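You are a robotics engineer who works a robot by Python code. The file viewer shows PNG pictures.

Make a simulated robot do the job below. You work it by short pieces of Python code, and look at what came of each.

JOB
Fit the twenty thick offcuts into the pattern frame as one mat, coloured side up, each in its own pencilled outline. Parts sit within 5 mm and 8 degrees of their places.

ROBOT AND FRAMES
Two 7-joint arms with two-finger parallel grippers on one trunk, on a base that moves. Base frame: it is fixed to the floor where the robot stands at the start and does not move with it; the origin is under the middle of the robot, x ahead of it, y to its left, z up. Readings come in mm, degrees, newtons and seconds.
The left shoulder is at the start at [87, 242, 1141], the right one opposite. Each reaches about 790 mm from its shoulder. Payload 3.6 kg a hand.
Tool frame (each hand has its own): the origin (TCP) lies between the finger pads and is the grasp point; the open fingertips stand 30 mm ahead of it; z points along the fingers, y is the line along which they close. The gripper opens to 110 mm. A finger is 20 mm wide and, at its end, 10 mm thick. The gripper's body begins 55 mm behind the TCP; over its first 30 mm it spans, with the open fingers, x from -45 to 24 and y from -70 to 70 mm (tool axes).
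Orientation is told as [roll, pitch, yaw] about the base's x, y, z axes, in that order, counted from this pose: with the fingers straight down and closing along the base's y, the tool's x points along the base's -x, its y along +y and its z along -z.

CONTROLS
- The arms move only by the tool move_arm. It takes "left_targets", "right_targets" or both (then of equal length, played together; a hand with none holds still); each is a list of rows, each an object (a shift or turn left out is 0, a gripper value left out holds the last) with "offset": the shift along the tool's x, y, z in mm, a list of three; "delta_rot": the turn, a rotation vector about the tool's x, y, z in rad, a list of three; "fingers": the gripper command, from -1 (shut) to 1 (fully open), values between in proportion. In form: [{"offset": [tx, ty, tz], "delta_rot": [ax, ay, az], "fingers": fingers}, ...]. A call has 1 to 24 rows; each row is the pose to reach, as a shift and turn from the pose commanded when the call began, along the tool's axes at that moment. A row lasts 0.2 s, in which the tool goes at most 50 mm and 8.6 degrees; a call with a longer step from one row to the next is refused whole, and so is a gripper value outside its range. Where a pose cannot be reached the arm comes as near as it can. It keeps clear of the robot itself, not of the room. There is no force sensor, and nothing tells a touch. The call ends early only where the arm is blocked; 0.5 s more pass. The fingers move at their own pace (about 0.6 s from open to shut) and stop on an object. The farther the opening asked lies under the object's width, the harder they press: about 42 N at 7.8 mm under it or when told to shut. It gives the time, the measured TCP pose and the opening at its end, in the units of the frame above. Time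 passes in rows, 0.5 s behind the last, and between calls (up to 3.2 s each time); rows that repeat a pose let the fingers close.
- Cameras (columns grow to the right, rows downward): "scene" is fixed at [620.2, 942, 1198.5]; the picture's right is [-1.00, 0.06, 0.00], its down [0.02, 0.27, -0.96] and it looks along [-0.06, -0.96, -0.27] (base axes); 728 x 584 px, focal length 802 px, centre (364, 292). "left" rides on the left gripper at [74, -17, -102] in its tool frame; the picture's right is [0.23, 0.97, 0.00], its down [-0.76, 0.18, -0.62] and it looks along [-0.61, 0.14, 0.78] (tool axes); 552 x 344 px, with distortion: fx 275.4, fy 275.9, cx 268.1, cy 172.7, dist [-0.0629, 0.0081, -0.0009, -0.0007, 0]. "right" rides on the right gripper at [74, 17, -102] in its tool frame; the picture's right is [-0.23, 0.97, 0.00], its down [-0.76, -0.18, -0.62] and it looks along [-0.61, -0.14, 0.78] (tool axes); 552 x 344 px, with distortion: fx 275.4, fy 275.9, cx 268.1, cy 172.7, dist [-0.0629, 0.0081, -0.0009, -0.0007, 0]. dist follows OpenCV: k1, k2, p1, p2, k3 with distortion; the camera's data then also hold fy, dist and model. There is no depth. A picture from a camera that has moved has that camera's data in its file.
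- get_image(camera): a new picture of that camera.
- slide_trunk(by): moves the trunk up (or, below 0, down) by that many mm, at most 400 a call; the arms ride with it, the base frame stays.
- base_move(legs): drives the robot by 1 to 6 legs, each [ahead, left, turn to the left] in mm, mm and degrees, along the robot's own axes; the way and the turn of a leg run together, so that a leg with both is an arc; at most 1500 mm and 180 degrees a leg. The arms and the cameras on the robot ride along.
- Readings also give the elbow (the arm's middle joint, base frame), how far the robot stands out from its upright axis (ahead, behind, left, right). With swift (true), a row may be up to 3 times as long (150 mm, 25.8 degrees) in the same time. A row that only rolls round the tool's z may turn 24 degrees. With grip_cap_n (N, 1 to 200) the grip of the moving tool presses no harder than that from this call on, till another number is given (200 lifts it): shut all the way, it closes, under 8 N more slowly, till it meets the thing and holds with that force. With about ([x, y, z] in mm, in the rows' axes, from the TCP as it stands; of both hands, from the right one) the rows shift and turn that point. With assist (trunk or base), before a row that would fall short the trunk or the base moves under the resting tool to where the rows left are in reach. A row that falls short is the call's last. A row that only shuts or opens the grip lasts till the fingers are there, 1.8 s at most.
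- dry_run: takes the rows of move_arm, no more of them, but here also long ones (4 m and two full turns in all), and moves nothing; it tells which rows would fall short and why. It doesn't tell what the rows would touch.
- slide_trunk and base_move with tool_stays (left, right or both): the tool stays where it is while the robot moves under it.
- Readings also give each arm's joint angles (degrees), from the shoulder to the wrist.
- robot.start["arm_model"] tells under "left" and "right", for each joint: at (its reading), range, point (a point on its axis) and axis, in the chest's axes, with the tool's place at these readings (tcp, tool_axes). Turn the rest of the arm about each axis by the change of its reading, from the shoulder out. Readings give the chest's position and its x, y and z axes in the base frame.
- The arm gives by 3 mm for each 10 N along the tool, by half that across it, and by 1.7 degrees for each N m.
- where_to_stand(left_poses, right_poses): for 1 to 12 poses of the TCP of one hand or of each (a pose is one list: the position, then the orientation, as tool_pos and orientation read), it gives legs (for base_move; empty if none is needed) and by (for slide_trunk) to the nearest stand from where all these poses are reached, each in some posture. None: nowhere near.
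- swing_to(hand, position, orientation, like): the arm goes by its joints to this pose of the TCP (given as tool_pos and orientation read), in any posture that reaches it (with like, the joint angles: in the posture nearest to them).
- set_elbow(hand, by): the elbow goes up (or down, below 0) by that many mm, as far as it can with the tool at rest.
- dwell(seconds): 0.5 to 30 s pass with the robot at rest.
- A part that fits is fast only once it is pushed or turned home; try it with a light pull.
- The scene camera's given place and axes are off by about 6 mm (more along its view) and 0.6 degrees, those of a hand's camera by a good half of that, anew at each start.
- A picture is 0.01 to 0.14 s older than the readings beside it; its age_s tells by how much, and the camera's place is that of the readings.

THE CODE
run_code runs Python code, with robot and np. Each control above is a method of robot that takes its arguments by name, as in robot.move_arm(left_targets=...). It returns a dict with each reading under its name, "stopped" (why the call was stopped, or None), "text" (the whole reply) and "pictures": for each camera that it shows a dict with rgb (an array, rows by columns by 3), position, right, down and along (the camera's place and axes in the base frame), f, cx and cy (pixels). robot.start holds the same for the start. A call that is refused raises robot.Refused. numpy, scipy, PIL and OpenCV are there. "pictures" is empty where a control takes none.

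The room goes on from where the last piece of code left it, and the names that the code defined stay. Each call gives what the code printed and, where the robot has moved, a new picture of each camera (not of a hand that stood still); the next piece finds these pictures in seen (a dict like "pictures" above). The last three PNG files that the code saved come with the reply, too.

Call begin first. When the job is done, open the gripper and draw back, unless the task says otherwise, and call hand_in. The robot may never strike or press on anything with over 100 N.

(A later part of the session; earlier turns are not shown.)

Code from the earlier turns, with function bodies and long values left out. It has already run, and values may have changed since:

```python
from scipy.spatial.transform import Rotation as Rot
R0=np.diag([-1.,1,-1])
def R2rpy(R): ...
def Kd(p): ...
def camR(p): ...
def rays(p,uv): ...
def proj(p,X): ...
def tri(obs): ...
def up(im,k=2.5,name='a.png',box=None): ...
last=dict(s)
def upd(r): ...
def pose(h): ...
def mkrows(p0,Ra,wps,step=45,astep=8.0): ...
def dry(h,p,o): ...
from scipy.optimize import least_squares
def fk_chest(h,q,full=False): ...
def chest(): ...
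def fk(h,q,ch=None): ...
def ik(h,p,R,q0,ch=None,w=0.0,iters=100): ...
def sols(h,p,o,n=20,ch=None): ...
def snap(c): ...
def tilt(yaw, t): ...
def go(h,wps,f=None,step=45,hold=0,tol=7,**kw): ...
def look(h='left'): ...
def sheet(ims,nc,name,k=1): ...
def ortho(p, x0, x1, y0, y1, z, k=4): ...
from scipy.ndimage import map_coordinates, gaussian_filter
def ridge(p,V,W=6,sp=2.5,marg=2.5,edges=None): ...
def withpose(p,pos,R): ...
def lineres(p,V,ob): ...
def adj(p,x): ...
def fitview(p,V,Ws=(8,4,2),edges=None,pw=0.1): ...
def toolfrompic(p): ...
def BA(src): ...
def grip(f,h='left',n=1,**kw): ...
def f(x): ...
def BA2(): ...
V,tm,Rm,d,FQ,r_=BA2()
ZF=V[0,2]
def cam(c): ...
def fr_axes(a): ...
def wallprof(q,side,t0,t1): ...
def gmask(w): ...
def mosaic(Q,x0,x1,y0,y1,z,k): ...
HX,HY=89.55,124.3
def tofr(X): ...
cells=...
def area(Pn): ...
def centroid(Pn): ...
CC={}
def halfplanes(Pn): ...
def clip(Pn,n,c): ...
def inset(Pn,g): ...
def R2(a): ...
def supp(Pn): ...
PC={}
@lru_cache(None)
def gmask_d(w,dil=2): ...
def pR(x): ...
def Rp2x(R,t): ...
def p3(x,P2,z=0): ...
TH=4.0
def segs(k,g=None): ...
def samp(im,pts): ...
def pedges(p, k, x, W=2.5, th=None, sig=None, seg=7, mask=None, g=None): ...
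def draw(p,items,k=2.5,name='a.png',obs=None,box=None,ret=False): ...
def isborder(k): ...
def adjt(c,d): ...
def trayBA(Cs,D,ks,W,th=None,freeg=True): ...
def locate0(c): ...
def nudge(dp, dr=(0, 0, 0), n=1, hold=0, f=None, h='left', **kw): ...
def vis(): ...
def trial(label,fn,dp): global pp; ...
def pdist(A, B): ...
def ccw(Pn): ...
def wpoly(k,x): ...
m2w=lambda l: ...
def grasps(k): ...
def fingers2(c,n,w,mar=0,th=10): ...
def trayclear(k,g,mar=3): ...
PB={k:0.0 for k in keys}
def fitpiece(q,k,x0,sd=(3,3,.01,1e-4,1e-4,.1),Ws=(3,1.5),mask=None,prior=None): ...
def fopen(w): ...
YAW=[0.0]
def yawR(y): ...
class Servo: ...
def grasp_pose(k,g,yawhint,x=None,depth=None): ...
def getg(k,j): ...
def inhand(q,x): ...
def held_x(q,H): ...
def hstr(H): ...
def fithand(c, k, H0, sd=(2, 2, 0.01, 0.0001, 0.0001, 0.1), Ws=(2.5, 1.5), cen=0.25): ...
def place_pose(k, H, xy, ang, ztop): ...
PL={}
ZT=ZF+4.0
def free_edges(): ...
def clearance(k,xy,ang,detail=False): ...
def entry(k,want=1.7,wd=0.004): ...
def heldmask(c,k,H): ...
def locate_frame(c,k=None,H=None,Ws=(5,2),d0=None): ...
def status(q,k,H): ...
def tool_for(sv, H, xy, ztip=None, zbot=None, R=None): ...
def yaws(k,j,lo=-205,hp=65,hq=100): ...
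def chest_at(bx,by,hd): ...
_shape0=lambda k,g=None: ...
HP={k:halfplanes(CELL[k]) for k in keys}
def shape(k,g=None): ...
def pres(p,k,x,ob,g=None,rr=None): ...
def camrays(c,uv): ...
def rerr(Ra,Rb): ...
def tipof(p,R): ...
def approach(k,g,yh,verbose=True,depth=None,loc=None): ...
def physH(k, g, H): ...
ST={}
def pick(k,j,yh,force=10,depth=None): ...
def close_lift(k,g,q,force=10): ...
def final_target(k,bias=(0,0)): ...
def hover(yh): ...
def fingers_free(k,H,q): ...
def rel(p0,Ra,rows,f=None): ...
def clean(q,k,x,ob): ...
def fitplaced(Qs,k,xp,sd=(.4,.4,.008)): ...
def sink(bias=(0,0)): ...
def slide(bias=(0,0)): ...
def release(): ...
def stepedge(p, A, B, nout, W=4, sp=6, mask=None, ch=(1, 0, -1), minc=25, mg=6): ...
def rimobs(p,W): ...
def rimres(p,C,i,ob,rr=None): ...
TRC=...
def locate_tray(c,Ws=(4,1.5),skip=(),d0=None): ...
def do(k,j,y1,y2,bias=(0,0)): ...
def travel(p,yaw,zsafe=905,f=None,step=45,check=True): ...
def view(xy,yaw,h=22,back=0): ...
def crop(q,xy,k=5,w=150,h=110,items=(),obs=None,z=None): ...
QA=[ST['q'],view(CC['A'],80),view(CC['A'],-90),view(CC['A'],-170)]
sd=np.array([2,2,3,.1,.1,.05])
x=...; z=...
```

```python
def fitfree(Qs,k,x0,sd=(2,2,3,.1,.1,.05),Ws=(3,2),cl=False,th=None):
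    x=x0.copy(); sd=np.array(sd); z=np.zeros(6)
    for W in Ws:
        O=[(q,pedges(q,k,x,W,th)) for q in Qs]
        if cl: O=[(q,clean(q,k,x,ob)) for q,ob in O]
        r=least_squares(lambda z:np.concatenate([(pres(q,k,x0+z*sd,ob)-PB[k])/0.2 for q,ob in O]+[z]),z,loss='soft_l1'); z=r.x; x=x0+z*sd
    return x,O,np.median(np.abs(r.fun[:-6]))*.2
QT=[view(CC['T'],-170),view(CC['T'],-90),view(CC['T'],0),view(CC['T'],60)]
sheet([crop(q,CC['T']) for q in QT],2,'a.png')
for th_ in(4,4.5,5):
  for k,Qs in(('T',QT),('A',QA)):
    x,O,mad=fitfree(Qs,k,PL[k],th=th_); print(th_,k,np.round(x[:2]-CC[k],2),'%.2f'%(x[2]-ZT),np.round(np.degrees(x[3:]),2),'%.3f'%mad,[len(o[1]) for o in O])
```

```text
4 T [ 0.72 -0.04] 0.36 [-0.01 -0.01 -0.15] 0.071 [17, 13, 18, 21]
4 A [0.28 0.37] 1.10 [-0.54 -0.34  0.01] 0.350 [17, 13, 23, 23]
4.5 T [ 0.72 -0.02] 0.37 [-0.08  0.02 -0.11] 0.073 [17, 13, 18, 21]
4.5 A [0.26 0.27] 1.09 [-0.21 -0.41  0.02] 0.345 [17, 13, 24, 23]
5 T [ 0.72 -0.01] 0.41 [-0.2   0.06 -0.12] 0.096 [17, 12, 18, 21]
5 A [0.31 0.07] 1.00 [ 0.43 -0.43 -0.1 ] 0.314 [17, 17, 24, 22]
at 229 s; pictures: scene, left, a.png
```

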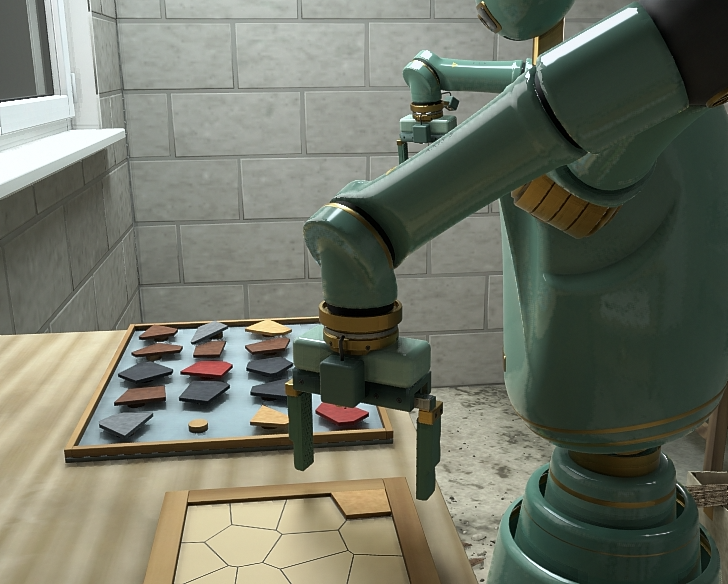

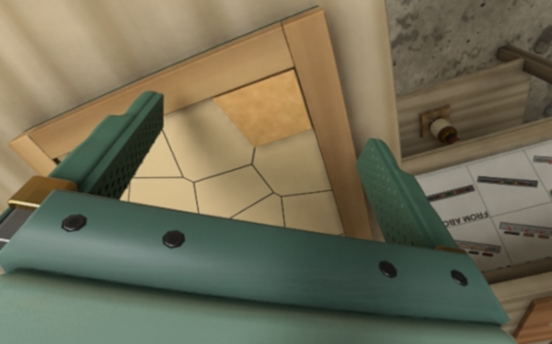

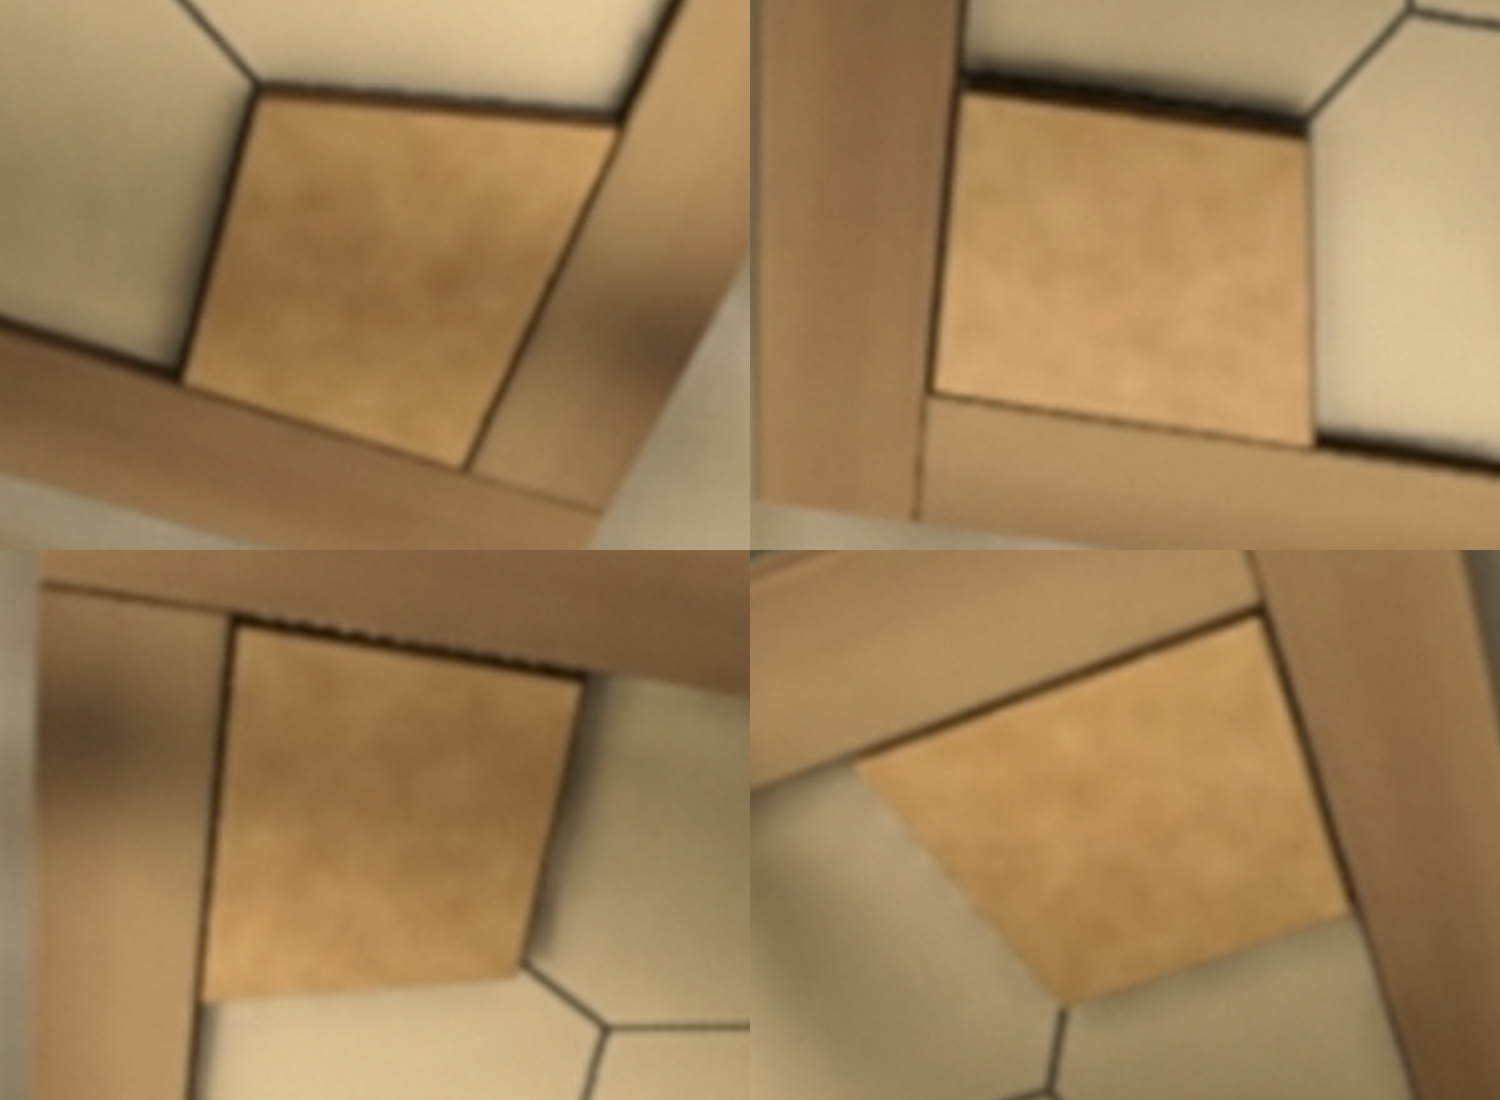

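```python
def hidden(q,k,x,ob):
    j=ob[:,0].astype(int); n=HP[k][0][j]@R2(x[5]).T; r=rays(q,ob[:,3:5]); return TH*(r[:,:2]*n).sum(1)/np.abs(r[:,2])
def fitsil(Qs,k,x0,sd=(2,2,3,.1,.1,.05),Ws=(4,2),hmin=0.5,pr=False):
    x=x0.copy(); sd=np.array(sd); z=np.zeros(6)
    for W in Ws:
        O=[(q,pedges(q,k,x,W)) for q in Qs]; O=[(q,ob[hidden(q,k,x,ob)>hmin]) for q,ob in O if len(ob)]
        r=least_squares(lambda z:np.concatenate([(pres(q,k,x0+z*sd,ob)-PB[k])/0.2 for q,ob in O]+[z]),z,loss='soft_l1'); z=r.x; x=x0+z*sd
    if pr:
        for q,ob in O: print(ob[:,0],np.round(pres(q,k,x,ob),2),np.round(hidden(q,k,x,ob),1))
    print(k,np.round(x[:2]-CC[k],2),'z %.2f'%(x[2]-ZT),np.round(np.degrees(x[3:]),2),'mad %.2f'%(np.median(np.abs(r.fun[:-6]))*.2),np.round(np.sqrt(np.diag(np.linalg.inv(r.jac.T@r.jac)))*sd*[1,1,1,57,57,57],2))
    return x
print(cells['A'])
x=fitsil(QA,'A',PL['A'],pr=True); x=fitsil(QT,'T',PL['T'],pr=True)
sheet([crop(q,CC['A'],7,120,100,items=[('A',np.r_[CC['A'],ZT+.4,0,0,0])]) for q in QA],2,'a.png')
```

```text
['l2', 7, 't0', 'FL']
[1. 1. 1. 1. 2. 2. 2. 2. 2. 2. 3. 3. 3. 3. 3. 3. 3.] [ 0.19  0.26  0.26  0.41 -0.28 -0.19 -0.19 -0.27 -0.35 -0.35  0.69  0.68
  0.67  0.66  0.72  0.64  0.76] [0.7 0.7 0.7 0.7 2.7 2.7 2.7 2.7 2.7 2.7 1.1 1.1 1.1 1.1 1.1 1.1 1.1]
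[2. 2. 2. 2. 2. 2. 3. 3. 3. 3. 3. 3. 3.] [ 0.06  0.12  0.13  0.07  0.01  0.08  0.2   0.13 -0.02 -0.17 -0.31 -0.07
  0.02] [0.6 0.6 0.6 0.6 0.6 0.6 2.6 2.6 2.6 2.6 2.6 2.6 2.6]
[0. 0. 0. 0. 0. 0. 0. 1. 1. 1. 1. 2. 2. 2. 2. 2. 2.] [ 0.61  0.63  0.65  0.73  0.75  0.71  0.8  -0.09 -0.01  0.07 -0.02  0.26
  0.26  0.26  0.25  0.19  0.19] [0.9 0.9 0.9 0.9 0.9 0.9 0.9 2.6 2.6 2.6 2.6 0.9 0.9 0.9 0.9 0.9 0.9]
[0. 0. 0. 0. 0. 0. 0. 1. 1. 1. 1.] [-0.24 -0.16 -0.16 -0.08 -0.08 -0.08 -0.08  0.06  0.13  0.19  0.24] [2.4 2.4 2.4 2.4 2.4 2.4 2.4 0.9 0.9 0.9 0.9]
A [0.62 0.11] z 0.95 [0.07 0.8  0.17] mad 0.19 [0.09 0.13 0.08 0.49 0.44 0.21]
[0. 0. 0. 0. 0. 1.] [ 0.11  0.21  0.07  0.09  0.03 -0.  ] [2.4 2.4 2.4 2.4 2.4 1.1]
[1. 1. 1.] [ 0.02 -0.09 -0.2 ] [2.5 2.5 2.5]
[2. 2. 2. 2. 2. 3. 3. 3. 3. 3.] [ 0.19  0.09 -0.08  0.2   0.18 -0.    0.03 -0.01  0.2   0.11] [2.5 2.5 2.5 2.5 2.5 0.7 0.7 0.7 0.7 0.7]
[2. 2. 2. 2. 2. 3. 3. 3. 3. 3.] [-0.05  0.02 -0.05  0.02  0.16 -0.14 -0.07 -0.09 -0.03 -0.33] [1.7 1.7 1.7 1.7 1.7 2.3 2.3 2.3 2.3 2.3]
T [ 0.69 -0.08] z 0.31 [ 0.09 -0.11 -0.15] mad 0.09 [0.22 0.1  0.1  0.56 1.02 0.32]
at 229 s; pictures: a.png
```

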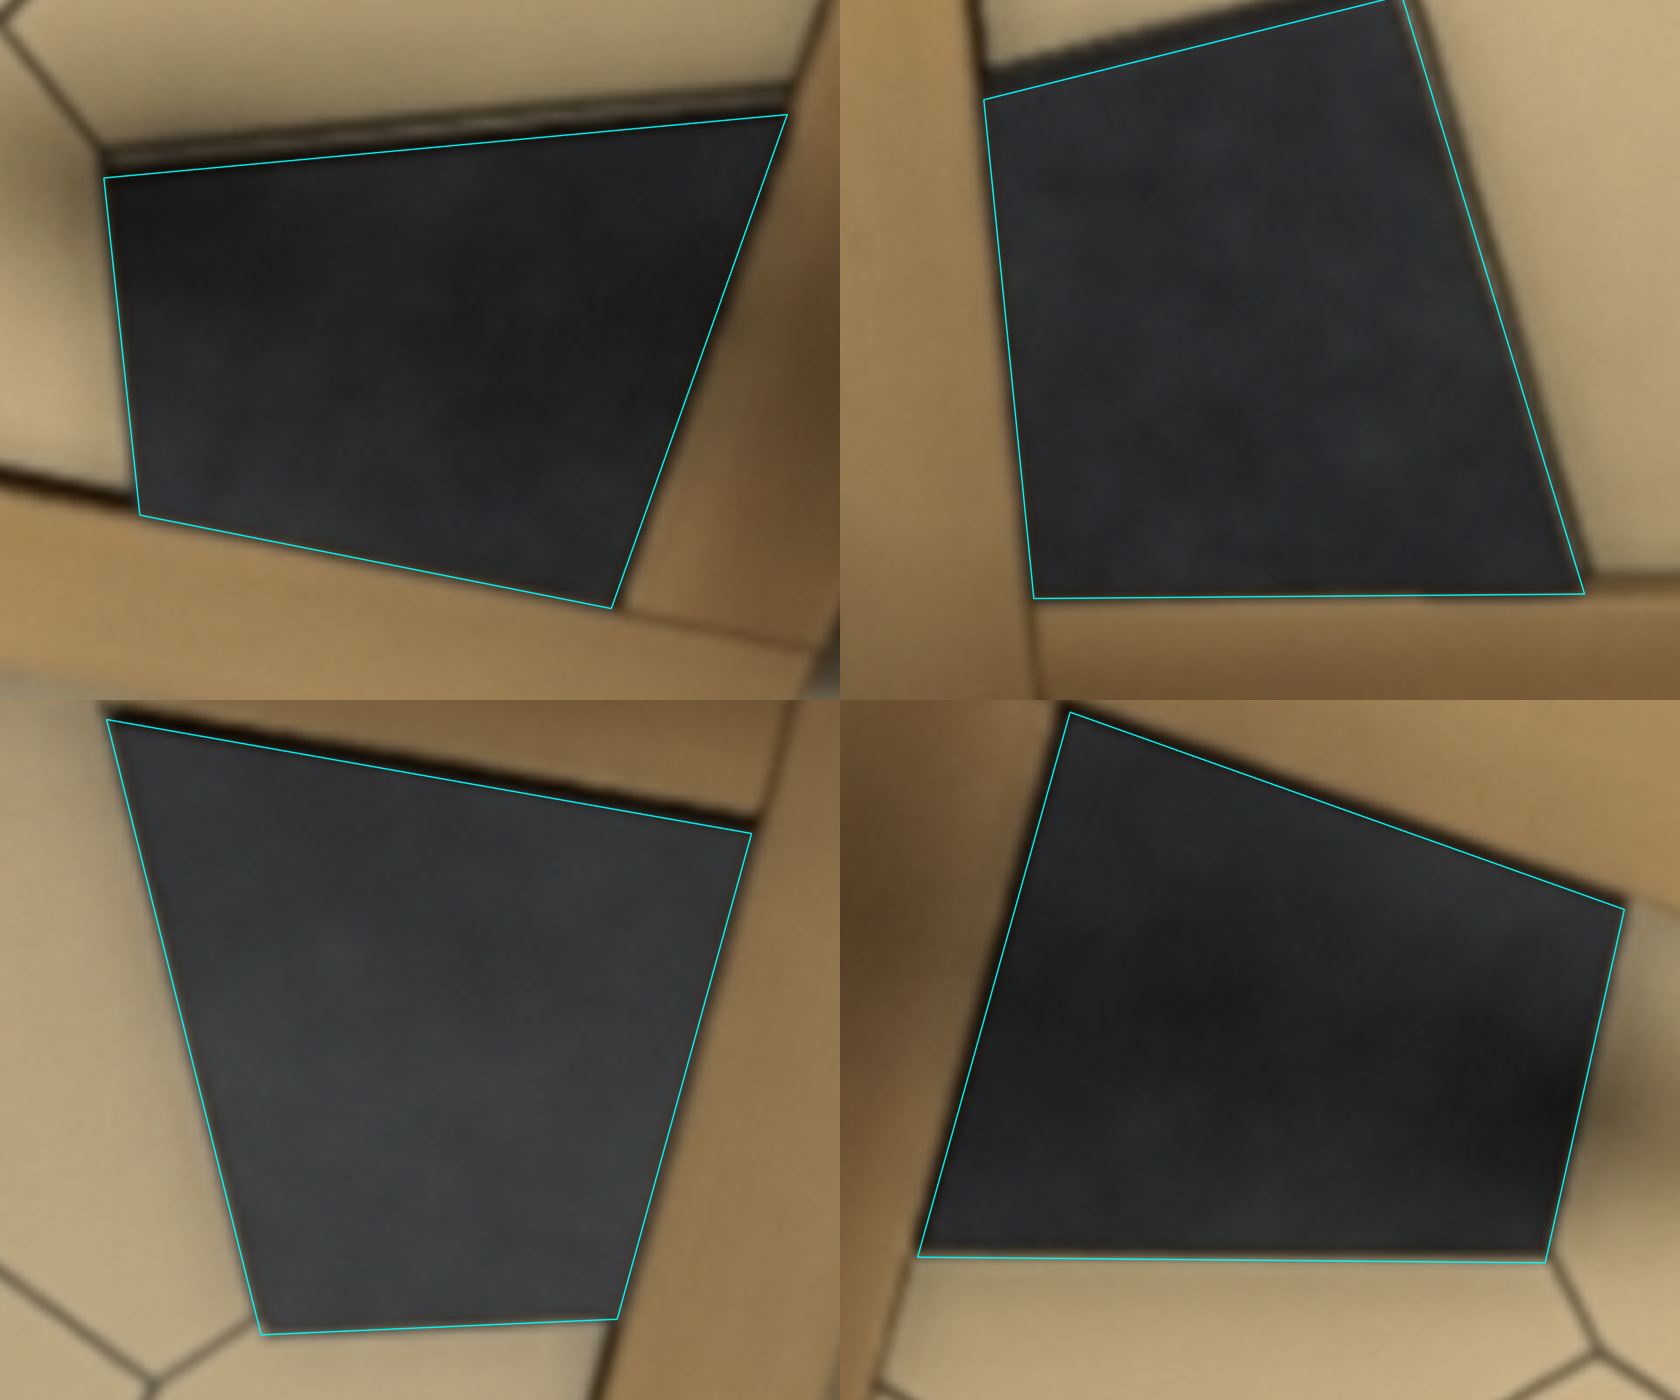

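```python
TH=4.4; ZT=ZF+TH; GD=1.9; HX+=0.25; HY+=0.25
for k in PL: PL[k][2]=ZT
PL['T']=np.r_[CC['T']+[0.7,-0.05],ZT,0,0,np.radians(-0.15)]
x,O,mad=fitplaced(QA,'A',PL['A']); PL['A']=x; print(x[:2]-CC['A'],np.degrees(x[5]),mad,[len(o[1]) for o in O],clearance('A',x[:2],x[5],True))
def _obs(s_,q):
    s_.n+=1; K=max(1/s_.n,0.45); s_.m=q['vp'].copy() if s_.m is None else s_.m+(q['vp']-s_.m)*K; s_.R=q['vR']; s_.v=q['vp'].copy()
Servo.obs=_obs
def pick(k,j,yh,force=10,depth=None):
    g=getg(k,j); pg,Rg=grasp_pose(k,g,yh,depth=depth); y=R2rpy(Rg)[2]; y=yh+(y-yh+180)%360-180
    travel(pg+[0,0,25],y,f=fopen(g['w']+9))
    sv,q=approach(k,g,yh,depth=depth)
    return close_lift(k,g,q,sv,yh,force)
def close_lift(k,g,q,sv,yh,force=10):
    for tr in range(4):
        grip(-1,grip_cap_n=force); w=last['left_gripper_width']; c=look()
        q2=locate_tray(c,skip=(k,),d0=q['d']); sv.obs(q2); H0=physH(k,g,inhand(q2,PC[k]['x'])); dep=30-H0[1][2]
        print(' closed w %.1f (model %.1f)'%(w,g['w']),hstr(H0),np.round(q2['sd'],2),q2['ks'])
        if 1.1<dep<2.35 and abs(w-g['w'])<2: break
        grip(fopen(g['w']+7),n=2); q=locate_tray(look(),skip=(k,)); sv.obs(q)
        x,ob,mad=fitpiece(q,k,PC[k]['x']); assert len(ob)>=8 and mad<0.25,(len(ob),mad); PC[k]['x']=x
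        pg,Rg=grasp_pose(k,g,yh); sv.to(tipof(pg,Rg)-sv.R@[0,0,30]); q=locate_tray(look()); sv.obs(q)
    else: raise RuntimeError('depth')
    H,I=fithand(c,k,H0,sd=(1,.3,.1,1e-4,1e-4,.006)); print(' fit',hstr(H),I['n'],'%.2f'%I['mad'])
    nudge((0,0,30),n=4,hold=1); c2=look(); H2,I2=fithand(c2,k,H,sd=(1,.3,.01,1e-4,1e-4,.006)); print(' lifted w %.1f'%last['left_gripper_width'],hstr(H2),I2['n'],'%.2f'%I2['mad'])
    PC[k]['gone']=True
    ST.update(k=k,g=g,H=(Rot.from_matrix([H[0],H2[0]]).mean().as_matrix(),(H[1]+H2[1])/2),pre=q,c1=c,c2=c2)
    ST['ims']=[draw(I['q'],[(k,I['x'])],3,box=(170,60,390,210),ret=True,obs=I['ob'][:,3:5]),draw(I2['q'],[(k,I2['x'])],3,box=(170,60,390,210),ret=True,obs=I2['ob'][:,3:5])]
def under_fingers(k,H,q):
    n=q['vR'][:2,1]; F=fingers2(tipof(q['vp'],q['vR'])[:2],n/np.linalg.norm(n),ST['g']['w'],3); u=set()
    for f in F:
        ff=tofr(np.c_[f,np.full(4,ZF)])
        if np.abs(ff[:,0]).max()>HX-2 or np.abs(ff[:,1]).max()>HY-2: u.add('rim')
        u|={o for o,xx in PL.items() if o!=k and pdist(f,wpoly(o,xx))<2}
    return u
def sink(bias=(0,0)):
    k,H,sv,q=ST['k'],ST['H'],ST['sv'],ST['q']; exy,ea=ST['entry']; u=under_fingers(k,H,q)
    zt=ZT+0.6 if u-{'rim'} else (ZT-0.1 if u else ZF+0.8+TH-(30-H[1][2])); ST['zt']=zt; print(' under fingers',u)
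    for i in range(2):
        sv.to(tool_for(sv,H,exy,ztip=zt),step=10); c=look(); q=locate_frame(c,k,H); sv.obs(q); print(' in',status(q,k,H)); ST['q']=q
        if held_x(q,H)[2]-TH-ZT<-1.0: break
    else: raise RuntimeError('did not go in')
    H2,I=fithand(c,k,H,sd=(1,.3,.01,1e-4,1e-4,.006)); print('  hand dx %.2f n %d mad %.2f'%(H2[1][0]-H[1][0],I['n'],I['mad']))
    slide(bias)
def slide(bias=(0,0)):
    k,H,sv,q,zt=ST['k'],ST['H'],ST['sv'],ST['q'],ST['zt']
    fxy,fa_=final_target(k,bias)
    for i in range(5):
        d=tool_for(sv,H,fxy,ztip=zt)-sv.m; tz=tipof(q['vp'],q['vR'])[2]-zt
        if np.linalg.norm(d[:2])<0.4 and abs(d[2])<0.35 and -0.6<tz<0.65: break
        sv.to(tool_for(sv,H,fxy,ztip=zt)); q=locate_frame(look(),k,H); sv.obs(q); print(' sl',status(q,k,H))
    ST['q']=q; ST['ims'].append(draw(q,[(k,held_x(q,H))],3,box=(170,60,390,210),ret=True))
    assert held_x(q,H)[2]-TH-ZT<-0.7
do('E',2,-2,-177)
```

```text
[ 0.3354612  -0.23704011] 0.22407710011053805 0.01873332811277284 [0, 0, 4, 7] {'far': 0.24, 'left': 0.82}
 +7 [ 2.52 -0.27 -6.87] [ 0.07 -0.28  0.1 ] [0.07 0.06 0.07] BQFRSEIN12
 at [-0.47 -1.18 -1.24] [ 0.  -1.   0.7 -0.2 -0.2  0.2] [0.07 0.07 0.07] BQFRSEI12 0.09
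 at [-0.93 -0.58 -0.67] [ 0.1 -0.9  0.6 -0.2 -0.3  0.2] [0.07 0.07 0.07] BQFRSEI12 0.10
 at [-0.44  0.3   0.95] [-0.7  0.2  1.1 -0.2 -0.3 -0. ] [0.07 0.07 0.07] BQFRSEI12 0.09
 at [-0.23 -0.06  0.2 ] [-0.9  1.2  0.7 -0.2 -0.3 -0.1] [0.07 0.07 0.07] BQFRSEI12 0.09
 closed w 56.5 (model 58.3) xy [0.13 2.14] depth 2.11 tilt [-0.02 -0.02] yaw 176.55 [0.11 0.08 0.07] BQFRSI12
 fit xy [0.87 1.65] depth 2.08 tilt [-0.02 -0.02] yaw 176.21 3 0.02
 lifted w 56.5 xy [2.42 1.7 ] depth 2.08 tilt [-0.02 -0.02] yaw 176.02 6 0.24
 entry [-1.06  0.94] -0.00 {'far': 1.65, 'right': 1.65}
 hand xy [0.37 1.67] depth 2.08 tilt [-0.02 -0.02] yaw 175.88 8 0.13 dx -1.28
Traceback (most recent call last):
  File "code61", line 54, in <module>
    do('E',2,-2,-177)
    ~~^^^^^^^^^^^^^^^
  File "code56", line 14, in do
    pick(k,j,y1); hover(y2); sink(bias); release(); print(last['left_joint angles'],last['time_s'])
                  ~~~~~^^^^
  File "code51", line 15, in hover
    assert I['n']<5 or (abs(H2[1][0]-H[1][0])<0.7 and I['mad']<0.35)
           ^^^^^^^^^^^^^^^^^^^^^^^^^^^^^^^^^^^^^^^^^^^^^^^^^^^^^^^^^
AssertionError
at 248 s; pictures: scene, left
```

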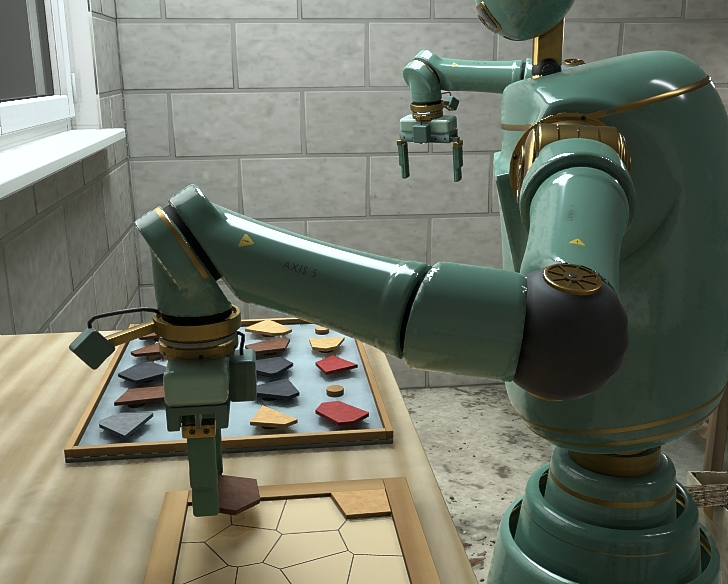

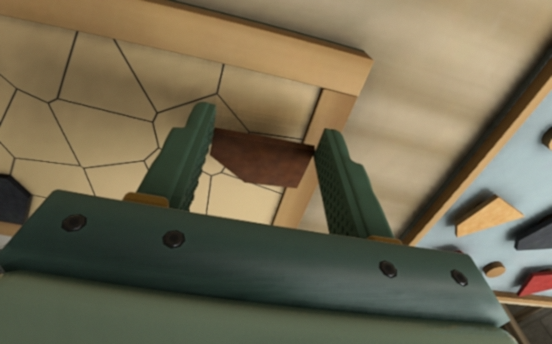

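```python
sheet([draw(ST['pre'],[('E',PC['E']['x'])],3,box=(170,60,390,210),ret=True)]+ST['ims'],2,'a.png',1.3)
print(ST['g'],shape('E'))
up(seen['scene']['rgb'],6,'b.png',(160,450,290,540))
```

```text
{'j': 2, 'n': array([ 0.06017748, -0.99818769]), 't': array([0.99818769, 0.06017748]), 'w': np.float64(58.338505971473424), 'c': array([-0.1347317 ,  2.23484803]), 'mg': np.float64(17.869096475701873), 'off': np.float64(0.0), 'al': [np.float64(4.33274901654181), np.float64(48.400941057067655)], 'ts': np.float64(-0.5973622797812272)} [[ -2.4863435   31.31528962]
 [-21.8686673    6.63963761]
 [-16.81239144 -27.99280627]
 [ 19.32836821 -25.81399778]
 [ 15.90131022  31.03197089]]
at 248 s; pictures: a.png, b.png
```

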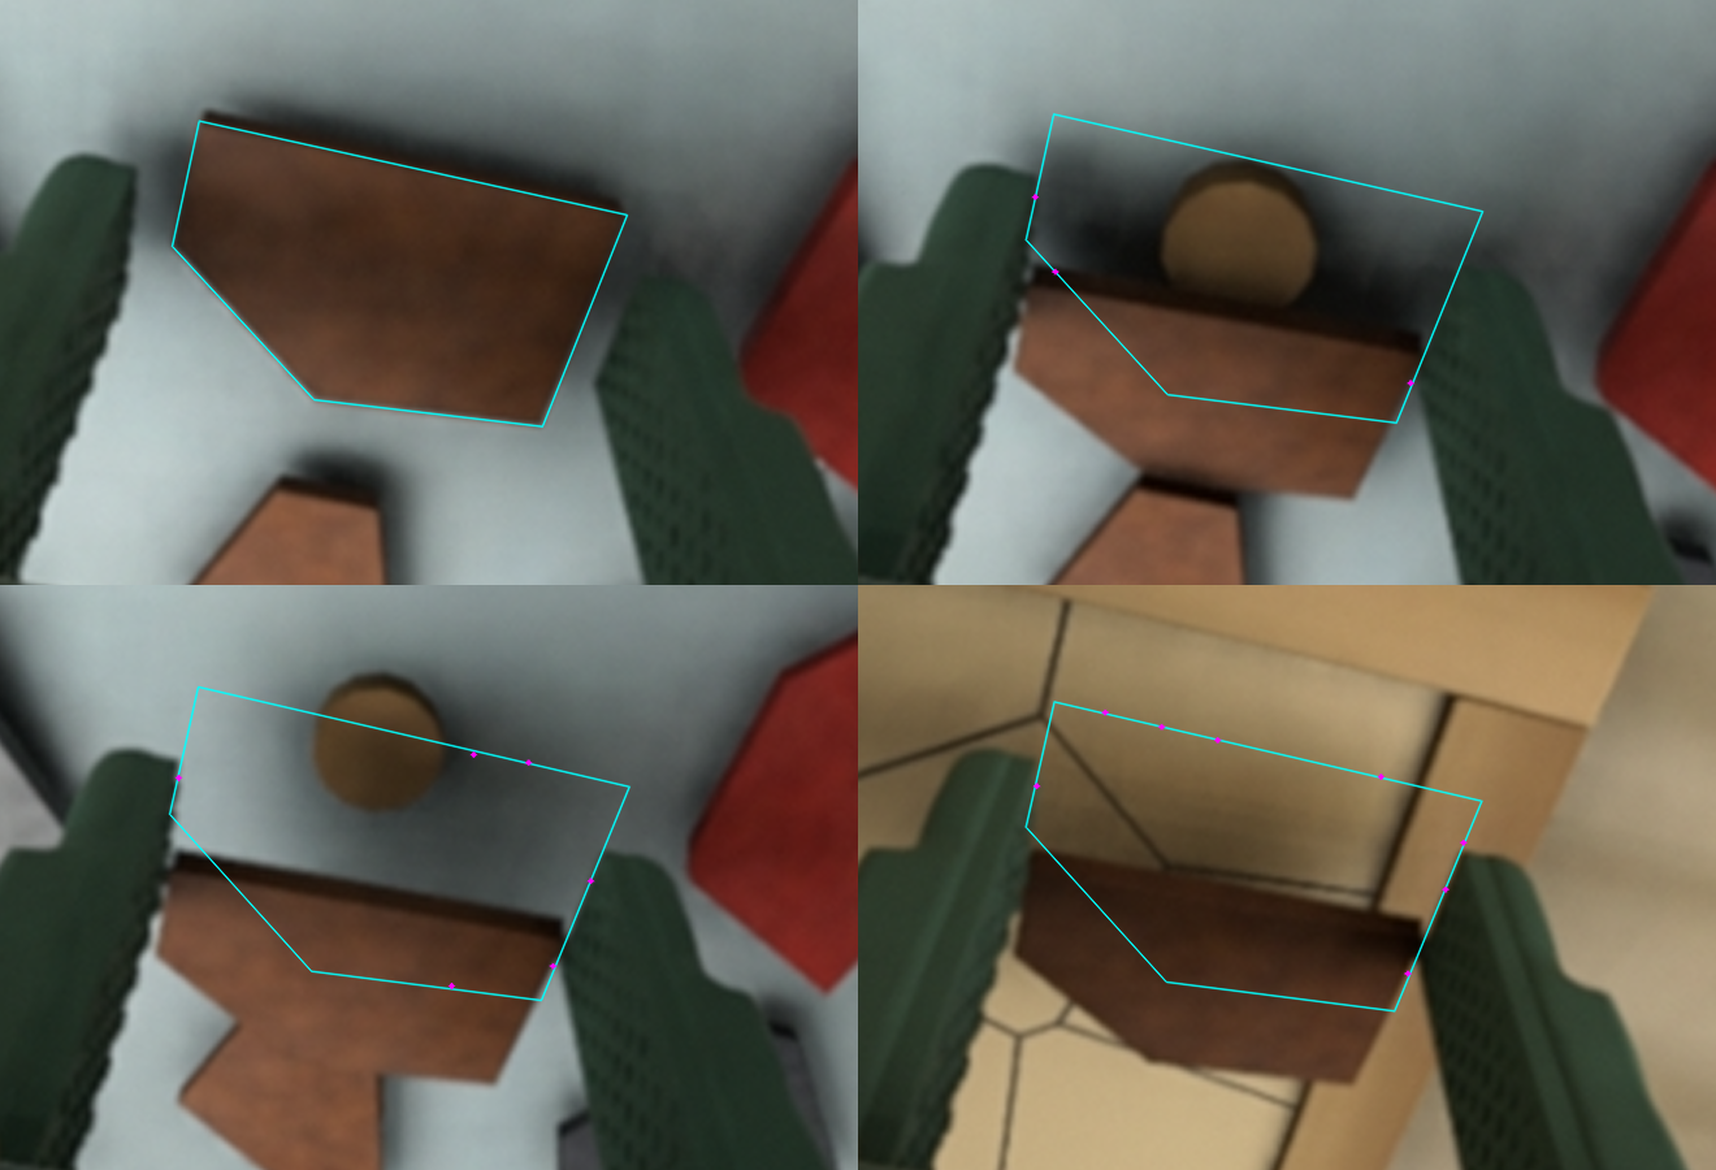

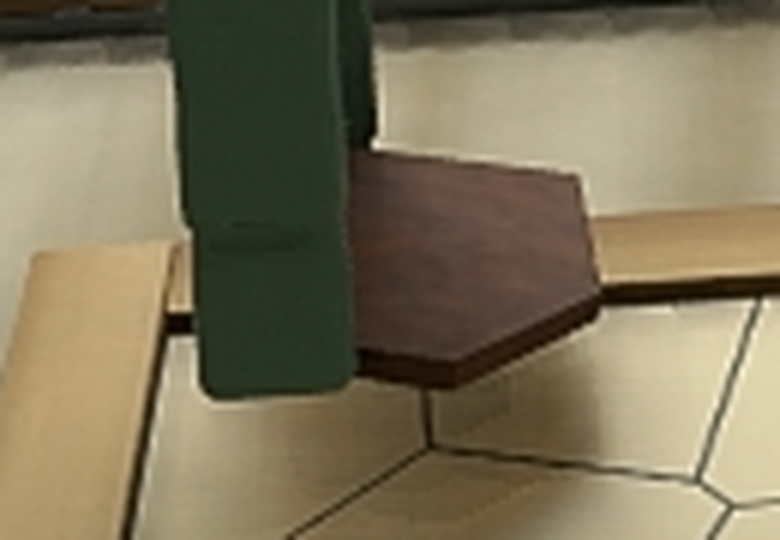

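```python
k='E'; c=look(); qh=withpose(c,R0@tm,R0@Rm)
uvs=np.array([(214.4,132.6),(314.6,149.7),(296.7,187.7),(245.4,181.8),(210.5,154.4)])-.4; Pn=shape(k)[[4,3,2,1,0]]
x0=Rp2x(R0@ST['H'][0],R0@ST['H'][1]); x0[0]+=20
r=least_squares(lambda x:(proj(qh,p3(x,Pn))-uvs).ravel(),x0,x_scale=[1,1,1,.03,.03,.03]); Hn=(R0.T@pR(r.x),R0.T@r.x[:3]); print(hstr(Hn),np.round(r.fun,1))
Hn,I=fithand(c,k,Hn,sd=(2,2,2,.1,.1,.05)); print(hstr(Hn),I['n'],I['mad'])
print(np.round(np.c_[shape(k),np.full(5,-TH)]@Hn[0].T+Hn[1],1))
draw(I['q'],[(k,I['x'])],5,box=(170,60,390,210),obs=I['ob'][:,3:5])
```

```text
xy [-23.48   2.  ] depth -2.99 tilt [-0.3  11.42] yaw 178.02 [ 0.1 -0.3 -0.2  0.3  0.4 -0.3 -0.4  0.1  0.1  0.2]
xy [-22.72   1.7 ] depth -1.11 tilt [-0.08 11.79] yaw 177.86 19 0.05893794349225634
[[-23.1 -29.7  35.6]
 [-43.   -5.8  39.8]
 [-39.3  29.   39.1]
 [ -3.9  28.2  31.7]
 [ -5.1 -28.7  31.9]]
at 248 s; pictures: a.png
```

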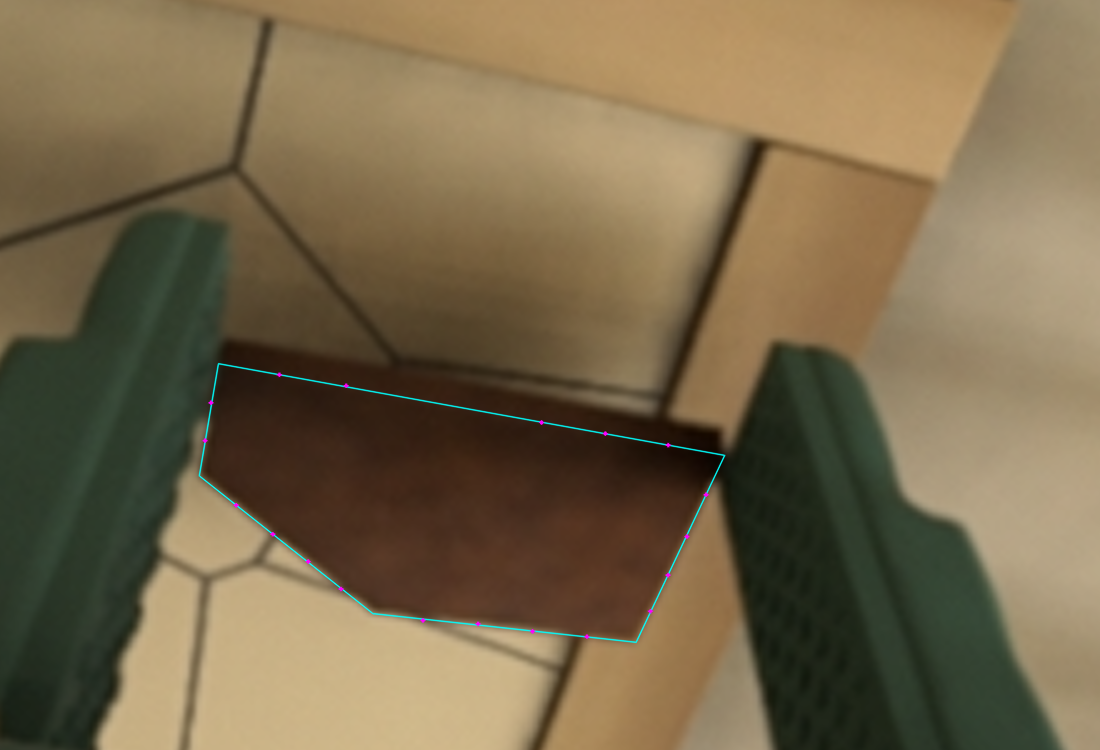

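```python
Rt=yawR(YAW[0]); Rlev=place_pose(k,Hn,CC['H'],0,0)[1]
rv=Rot.from_matrix(Rlev@Rt.T).as_rotvec(); Rt=Rot.from_rotvec(rv*0.8).as_matrix()@Rt
def lowest(R,H,k,w):
    X=np.r_[np.c_[shape(k),np.full(len(shape(k)),-TH)]@H[0].T+H[1],[(a,b*(w/2+5),30) for a in(-10,10) for b in(-1,1)]]@R.T; return X[:,2]
lo=lowest(Rt,Hn,k,57); print(np.round(lo,1),R2rpy(Rt))
xy=np.array([650,410.]); pt=np.r_[xy-(Rt@Hn[1])[:2],ZF-lo.min()]
go('left',[(pt+[0,0,20],Rt)],step=15,hold=1); q=locate_frame(look(),k,Hn); sv=Servo(); sv.obs(q)
print(fithand(q,k,Hn,sd=(2,2,2,.1,.1,.05))[0][1])
sv.to(pt+[0,0,5],step=5); q=locate_frame(look(),k,Hn); sv=Servo(); sv.obs(q); print(q['vp'][2]+lowest(q['vR'],Hn,k,57)-ZF)
sv.to(pt+[0,0,1.2]); q=locate_frame(look(),k,Hn); print(q['vp'][2]+lowest(q['vR'],Hn,k,57)-ZF)
x0=held_x(q,Hn); x0[2:5]=[ZT,0,0]
grip(fopen(68),n=2); nudge((0,0,20),n=3)
go('left',[(np.r_[xy,ZT+30+25],yawR(YAW[0]))],hold=1); q=locate_frame(look())
x,ob,mad=fitpiece(q,k,x0,Ws=(5,2)); print(x-x0,len(ob),mad); PC[k]['x']=x
draw(q,[(k,x)],4,box=(130,20,430,230),obs=ob[:,3:5])
```

```text
[-31.4 -32.2 -32.1 -30.6 -30.6 -28.  -27.9 -31.3 -31.2] [ 3.16484831e-02 -9.43269648e+00 -1.77511681e+02]
[-22.78333556   1.71745934  31.22280659]
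[4.3851408  3.61950536 3.7938554  5.19438928 5.09684262 7.76777615
 7.91100106 4.44204374 4.58526865]
[0.98386202 0.21831087 0.39705971 1.80215458 1.69803419 4.36785237
 4.5186169  1.04465837 1.1954229 ]
[ 6.88204602e-01  8.42487434e-02 -4.37478705e-04 -8.05822476e-08
 -6.87940214e-07 -2.56841218e-03] 19 0.035130809225145
at 255 s; pictures: scene, left, a.png
```

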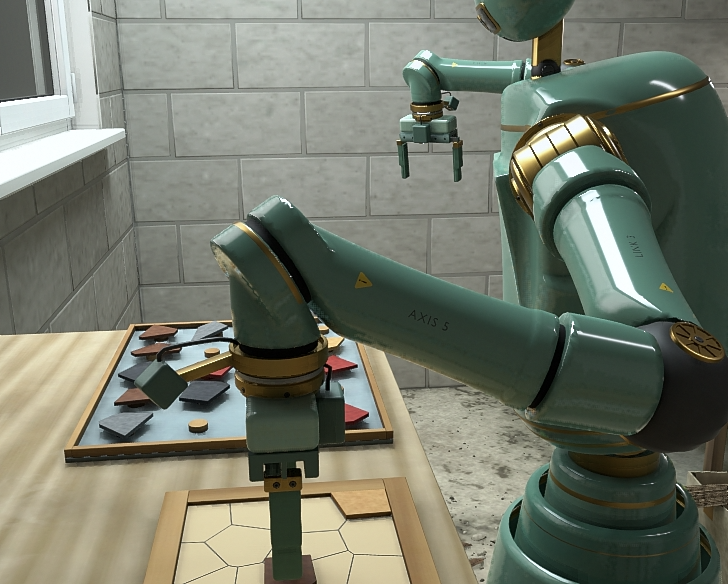

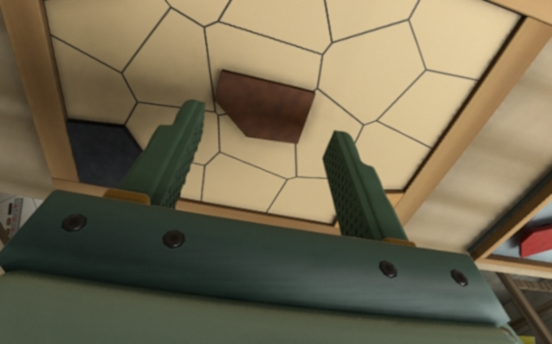

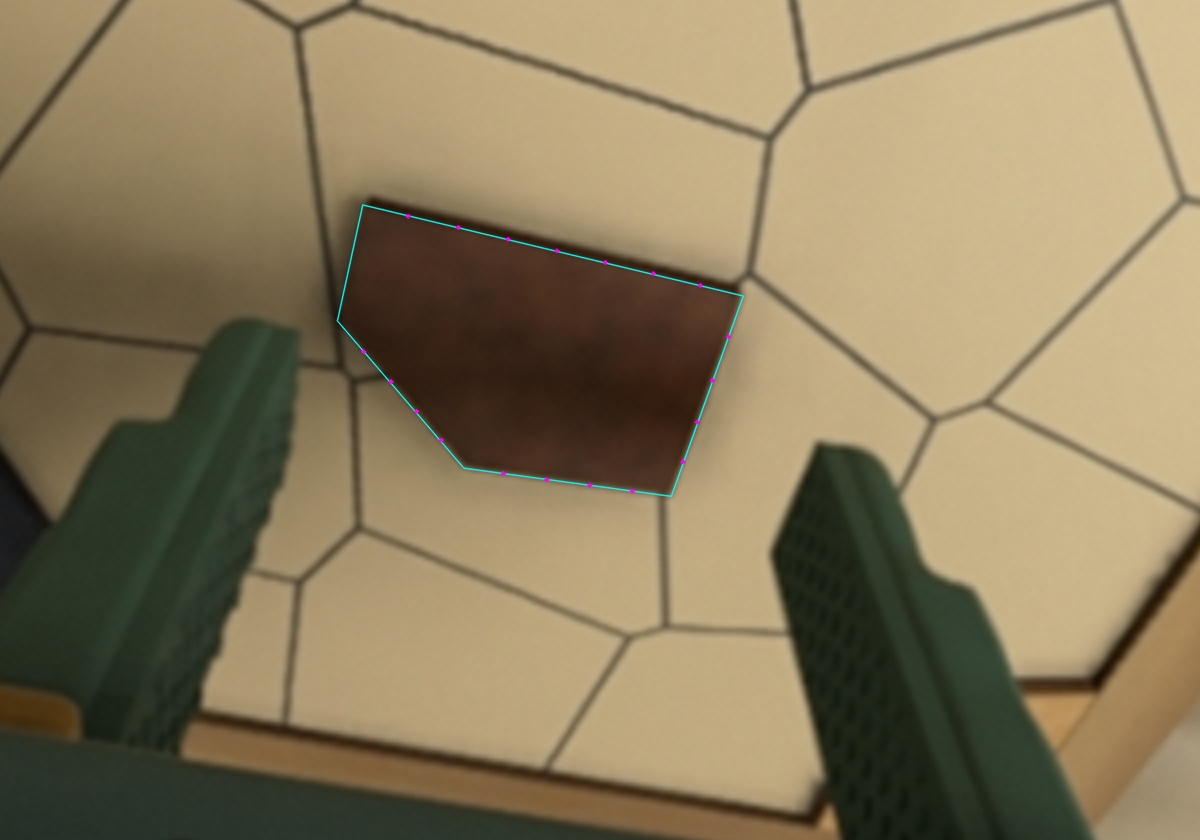

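```python
print(last['left_elbow'],last['left_joint angles'])
def elbow_ok():
    if last['left_elbow'][2]<1040:
        upd(robot.set_elbow(hand='left',by=float(1110-last['left_elbow'][2]))); print(' elbow',last['left_elbow'])
def locfloor(c,skip=(),d0=None): 
    q=locate_frame(c); q['ks']=str(q['n']); return q
def pick(k,j,yh,force=10,depth=None,loc=None):
    loc=loc or locate_tray
    g=getg(k,j); pg,Rg=grasp_pose(k,g,yh,depth=depth); y=R2rpy(Rg)[2]; y=yh+(y-yh+180)%360-180
    elbow_ok(); travel(pg+[0,0,25],y,f=fopen(g['w']+8)); elbow_ok()
    sv,q=approach(k,g,yh,depth=depth,loc=loc)
    return close_lift(k,g,q,sv,yh,force,loc)
def close_lift(k,g,q,sv,yh,force=10,loc=None):
    loc=loc or locate_tray; ST['pre']=q
    for tr in range(4):
        t=last['time_s']; grip(-1,grip_cap_n=5); w1=last['left_gripper_width']
        if w1>g['w']+1: grip(-1,n=3,grip_cap_n=5)
        grip(-1,n=2,grip_cap_n=force); w=last['left_gripper_width']; c=look(); ST['c1']=c
        q2=loc(c,skip=(k,),d0=q['d']); sv.obs(q2); H0=physH(k,g,inhand(q2,PC[k]['x'])); dep=30-H0[1][2]
        print(' closed w %.1f %.1f (model %.1f) dt %.1f'%(w1,w,g['w'],last['time_s']-t),hstr(H0),np.round(q2['sd'],2),q2['ks'])
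        H,I=fithand(c,k,H0,sd=(1,.3,.1,1e-4,1e-4,.006)); print(' fit',hstr(H),I['n'],'%.2f'%I['mad'])
        if abs(w-g['w'])>1.0 or I['n']<8 or I['mad']>0.3:
            draw(I['q'],[(k,I['x'])],5,box=(170,60,390,210),obs=I['ob'][:,3:5]); raise RuntimeError('grip differs')
        if 1.1<dep<2.35: break
        grip(fopen(g['w']+7),n=2); q=loc(look(),skip=(k,)); sv.obs(q)
        x,ob,mad=fitpiece(q,k,PC[k]['x']); assert len(ob)>=8 and mad<0.25,(len(ob),mad); PC[k]['x']=x
        pg,Rg=grasp_pose(k,g,yh); sv.to(tipof(pg,Rg)-sv.R@[0,0,30]); q=loc(look()); sv.obs(q)
    else: raise RuntimeError('depth')
    lift(k,g,H,I)
def lift(k,g,H,I):
    nudge((0,0,30),n=4,hold=1); c2=look(); H2,I2=fithand(c2,k,H,sd=(1,.3,.01,1e-4,1e-4,.006)); print(' lifted w %.1f'%last['left_gripper_width'],hstr(H2),I2['n'],'%.2f'%I2['mad'])
    PC[k]['gone']=True
    ST.update(k=k,g=g,H=(Rot.from_matrix([H[0],H2[0]]).mean().as_matrix(),(H[1]+H2[1])/2),c2=c2)
    ST['ims']=[draw(I['q'],[(k,I['x'])],3,box=(170,60,390,210),ret=True,obs=I['ob'][:,3:5]),draw(I2['q'],[(k,I2['x'])],3,box=(170,60,390,210),ret=True,obs=I2['ob'][:,3:5])]
    sheet(ST['ims'],2,'a.png')
    assert I2['n']>=8 and I2['mad']<0.3 and abs(H2[1][0]-H[1][0])<0.7
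pick('E',3,-87,loc=locfloor)
```

```text
[377.8, 425.0, 978.8] [-17.7, 64.0, 49.7, 108.2, 128.5, -142.5, -110.7]
 elbow [363.9, 445.1, 1064.6]
 elbow [360.6, 443.1, 1066.4]
 +7 [-0.97  0.86 -6.3 ] [ 0.12 -0.18 -0.02] [0.03 0.03 0.04] 152
 at [-0.82 -0.37 -0.8 ] [ 0.4 -0.6 -0.1 -0.2  0.   0.3] [0.03 0.03 0.04] 135 0.02
 at [0.13 0.01 0.56] [-0.2 -1.2  1.4  0.1  0.   0.3] [0.03 0.03 0.04] 132 0.02
 at [ 0.23 -1.12  0.21] [ 1.  -1.   1.4 -0.1 -0.   0.3] [0.03 0.03 0.04] 133 0.02
 at [ 0.06 -0.76 -0.03] [ 0.9 -1.   1.4 -0.2  0.   0.3] [0.03 0.03 0.04] 133 0.02
 closed w 0.2 0.2 (model 39.2) dt 3.6 xy [-4.51  1.74] depth 1.96 tilt [0.03 0.11] yaw 86.55 [0.03 0.03 0.03] 171
 fit xy [-3.52  1.76] depth 1.95 tilt [0.03 0.11] yaw 86.60 1 0.03
Traceback (most recent call last):
  File "code65", line 38, in <module>
    pick('E',3,-87,loc=locfloor)
    ~~~~^^^^^^^^^^^^^^^^^^^^^^^^
  File "code65", line 13, in pick
    return close_lift(k,g,q,sv,yh,force,loc)
  File "code65", line 24, in close_lift
    draw(I['q'],[(k,I['x'])],5,box=(170,60,390,210),obs=I['ob'][:,3:5]); raise RuntimeError('grip differs')
                                                                         ^^^^^^^^^^^^^^^^^^^^^^^^^^^^^^^^^^
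RuntimeError: grip differs
at 270 s; pictures: scene, left, a.png
```

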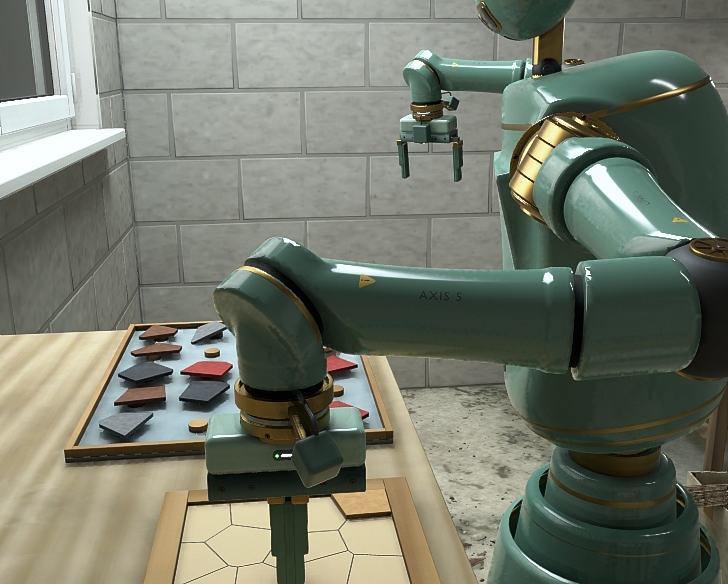

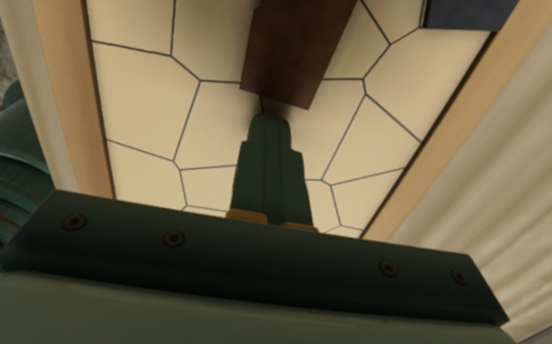

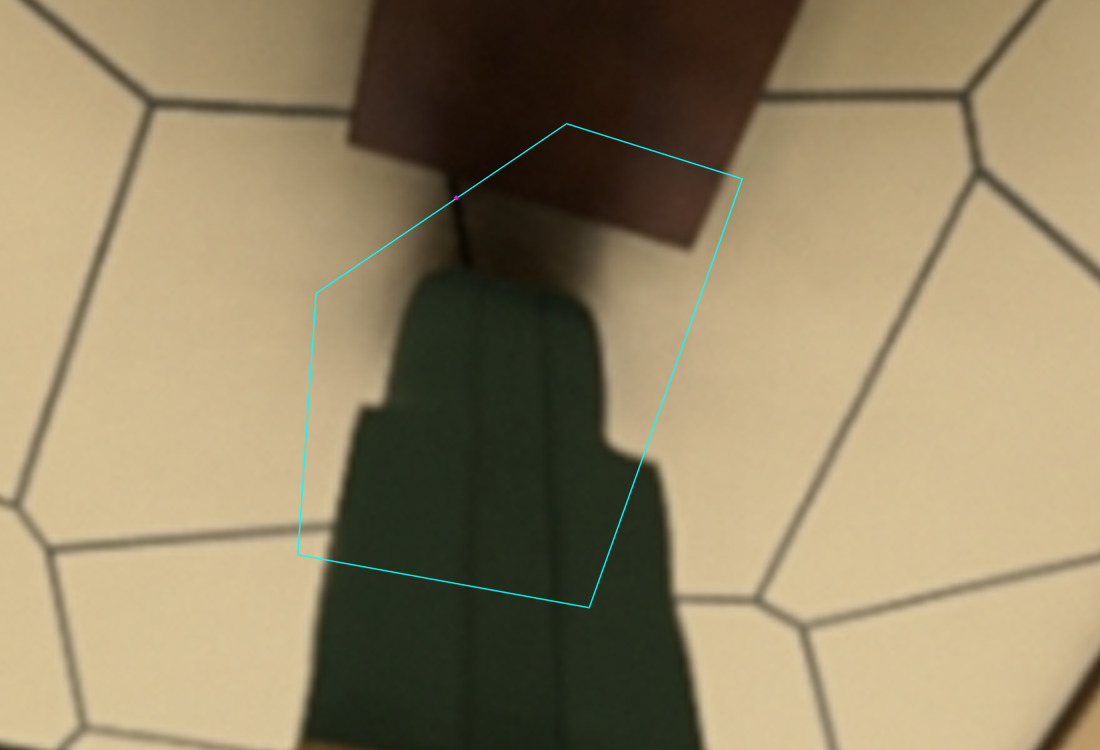

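```python
nudge((0,0,25),n=3,grip_cap_n=200)
x0=PC['E']['x'].copy(); x0[:3]+=ST['pre']['vR'][:,0]*48
travel(np.r_[x0[:2],ZT+55],YAW[0],zsafe=ZT+55,f=fopen(70)); q=locate_frame(look())
def search(q,k,x0,rng_=8,dang=10):
    # coarse search by the colour contrast across the outline
    im=gaussian_filter(q['rgb'].astype(np.float32),(1,1,0)); Pn=shape(k); pts=[];nr=[]
    for j,a,b,n in segs(k):
        L=np.linalg.norm(b-a)
        for t in np.arange(3,L-2,4): pts.append(a+(b-a)*t/L); nr.append(n)
    pts=np.array(pts); nr=np.array(nr); best=(-1,None)
    for dx in np.arange(-rng_,rng_+.1,1.5):
        for dy in np.arange(-rng_,rng_+.1,1.5):
            for da in np.arange(-dang,dang+.1,2.5):
                x=x0+[dx,dy,0,0,0,np.radians(da)]; uv=proj(q,p3(x,np.r_[pts-1.2*nr,pts+1.2*nr])); c_=samp(im,uv); d=np.linalg.norm(c_[:len(pts)]-c_[len(pts):],axis=1)
                sc=np.sqrt(d).mean()
                if sc>best[0]: best=(sc,x)
    return best[1]
x=search(q,'E',x0); x,ob,mad=fitpiece(q,'E',x); print(x,len(ob),mad); PC['E']['x']=x
draw(q,[('E',x)],4,box=(130,20,430,230),obs=ob[:,3:5]); print(last['left_elbow'],last['left_joint angles'])
```

```text
[ 6.47882114e+02  4.60668732e+02  8.25981043e+02  8.34950507e-06
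 -6.44912970e-07 -1.02356993e-01] 20 0.1251402857414195
[357.6, 442.6, 1040.9] [-47.7, 69.9, 68.2, 100.0, 121.7, -119.0, -43.2]
at 272 s; pictures: scene, left, a.png
```

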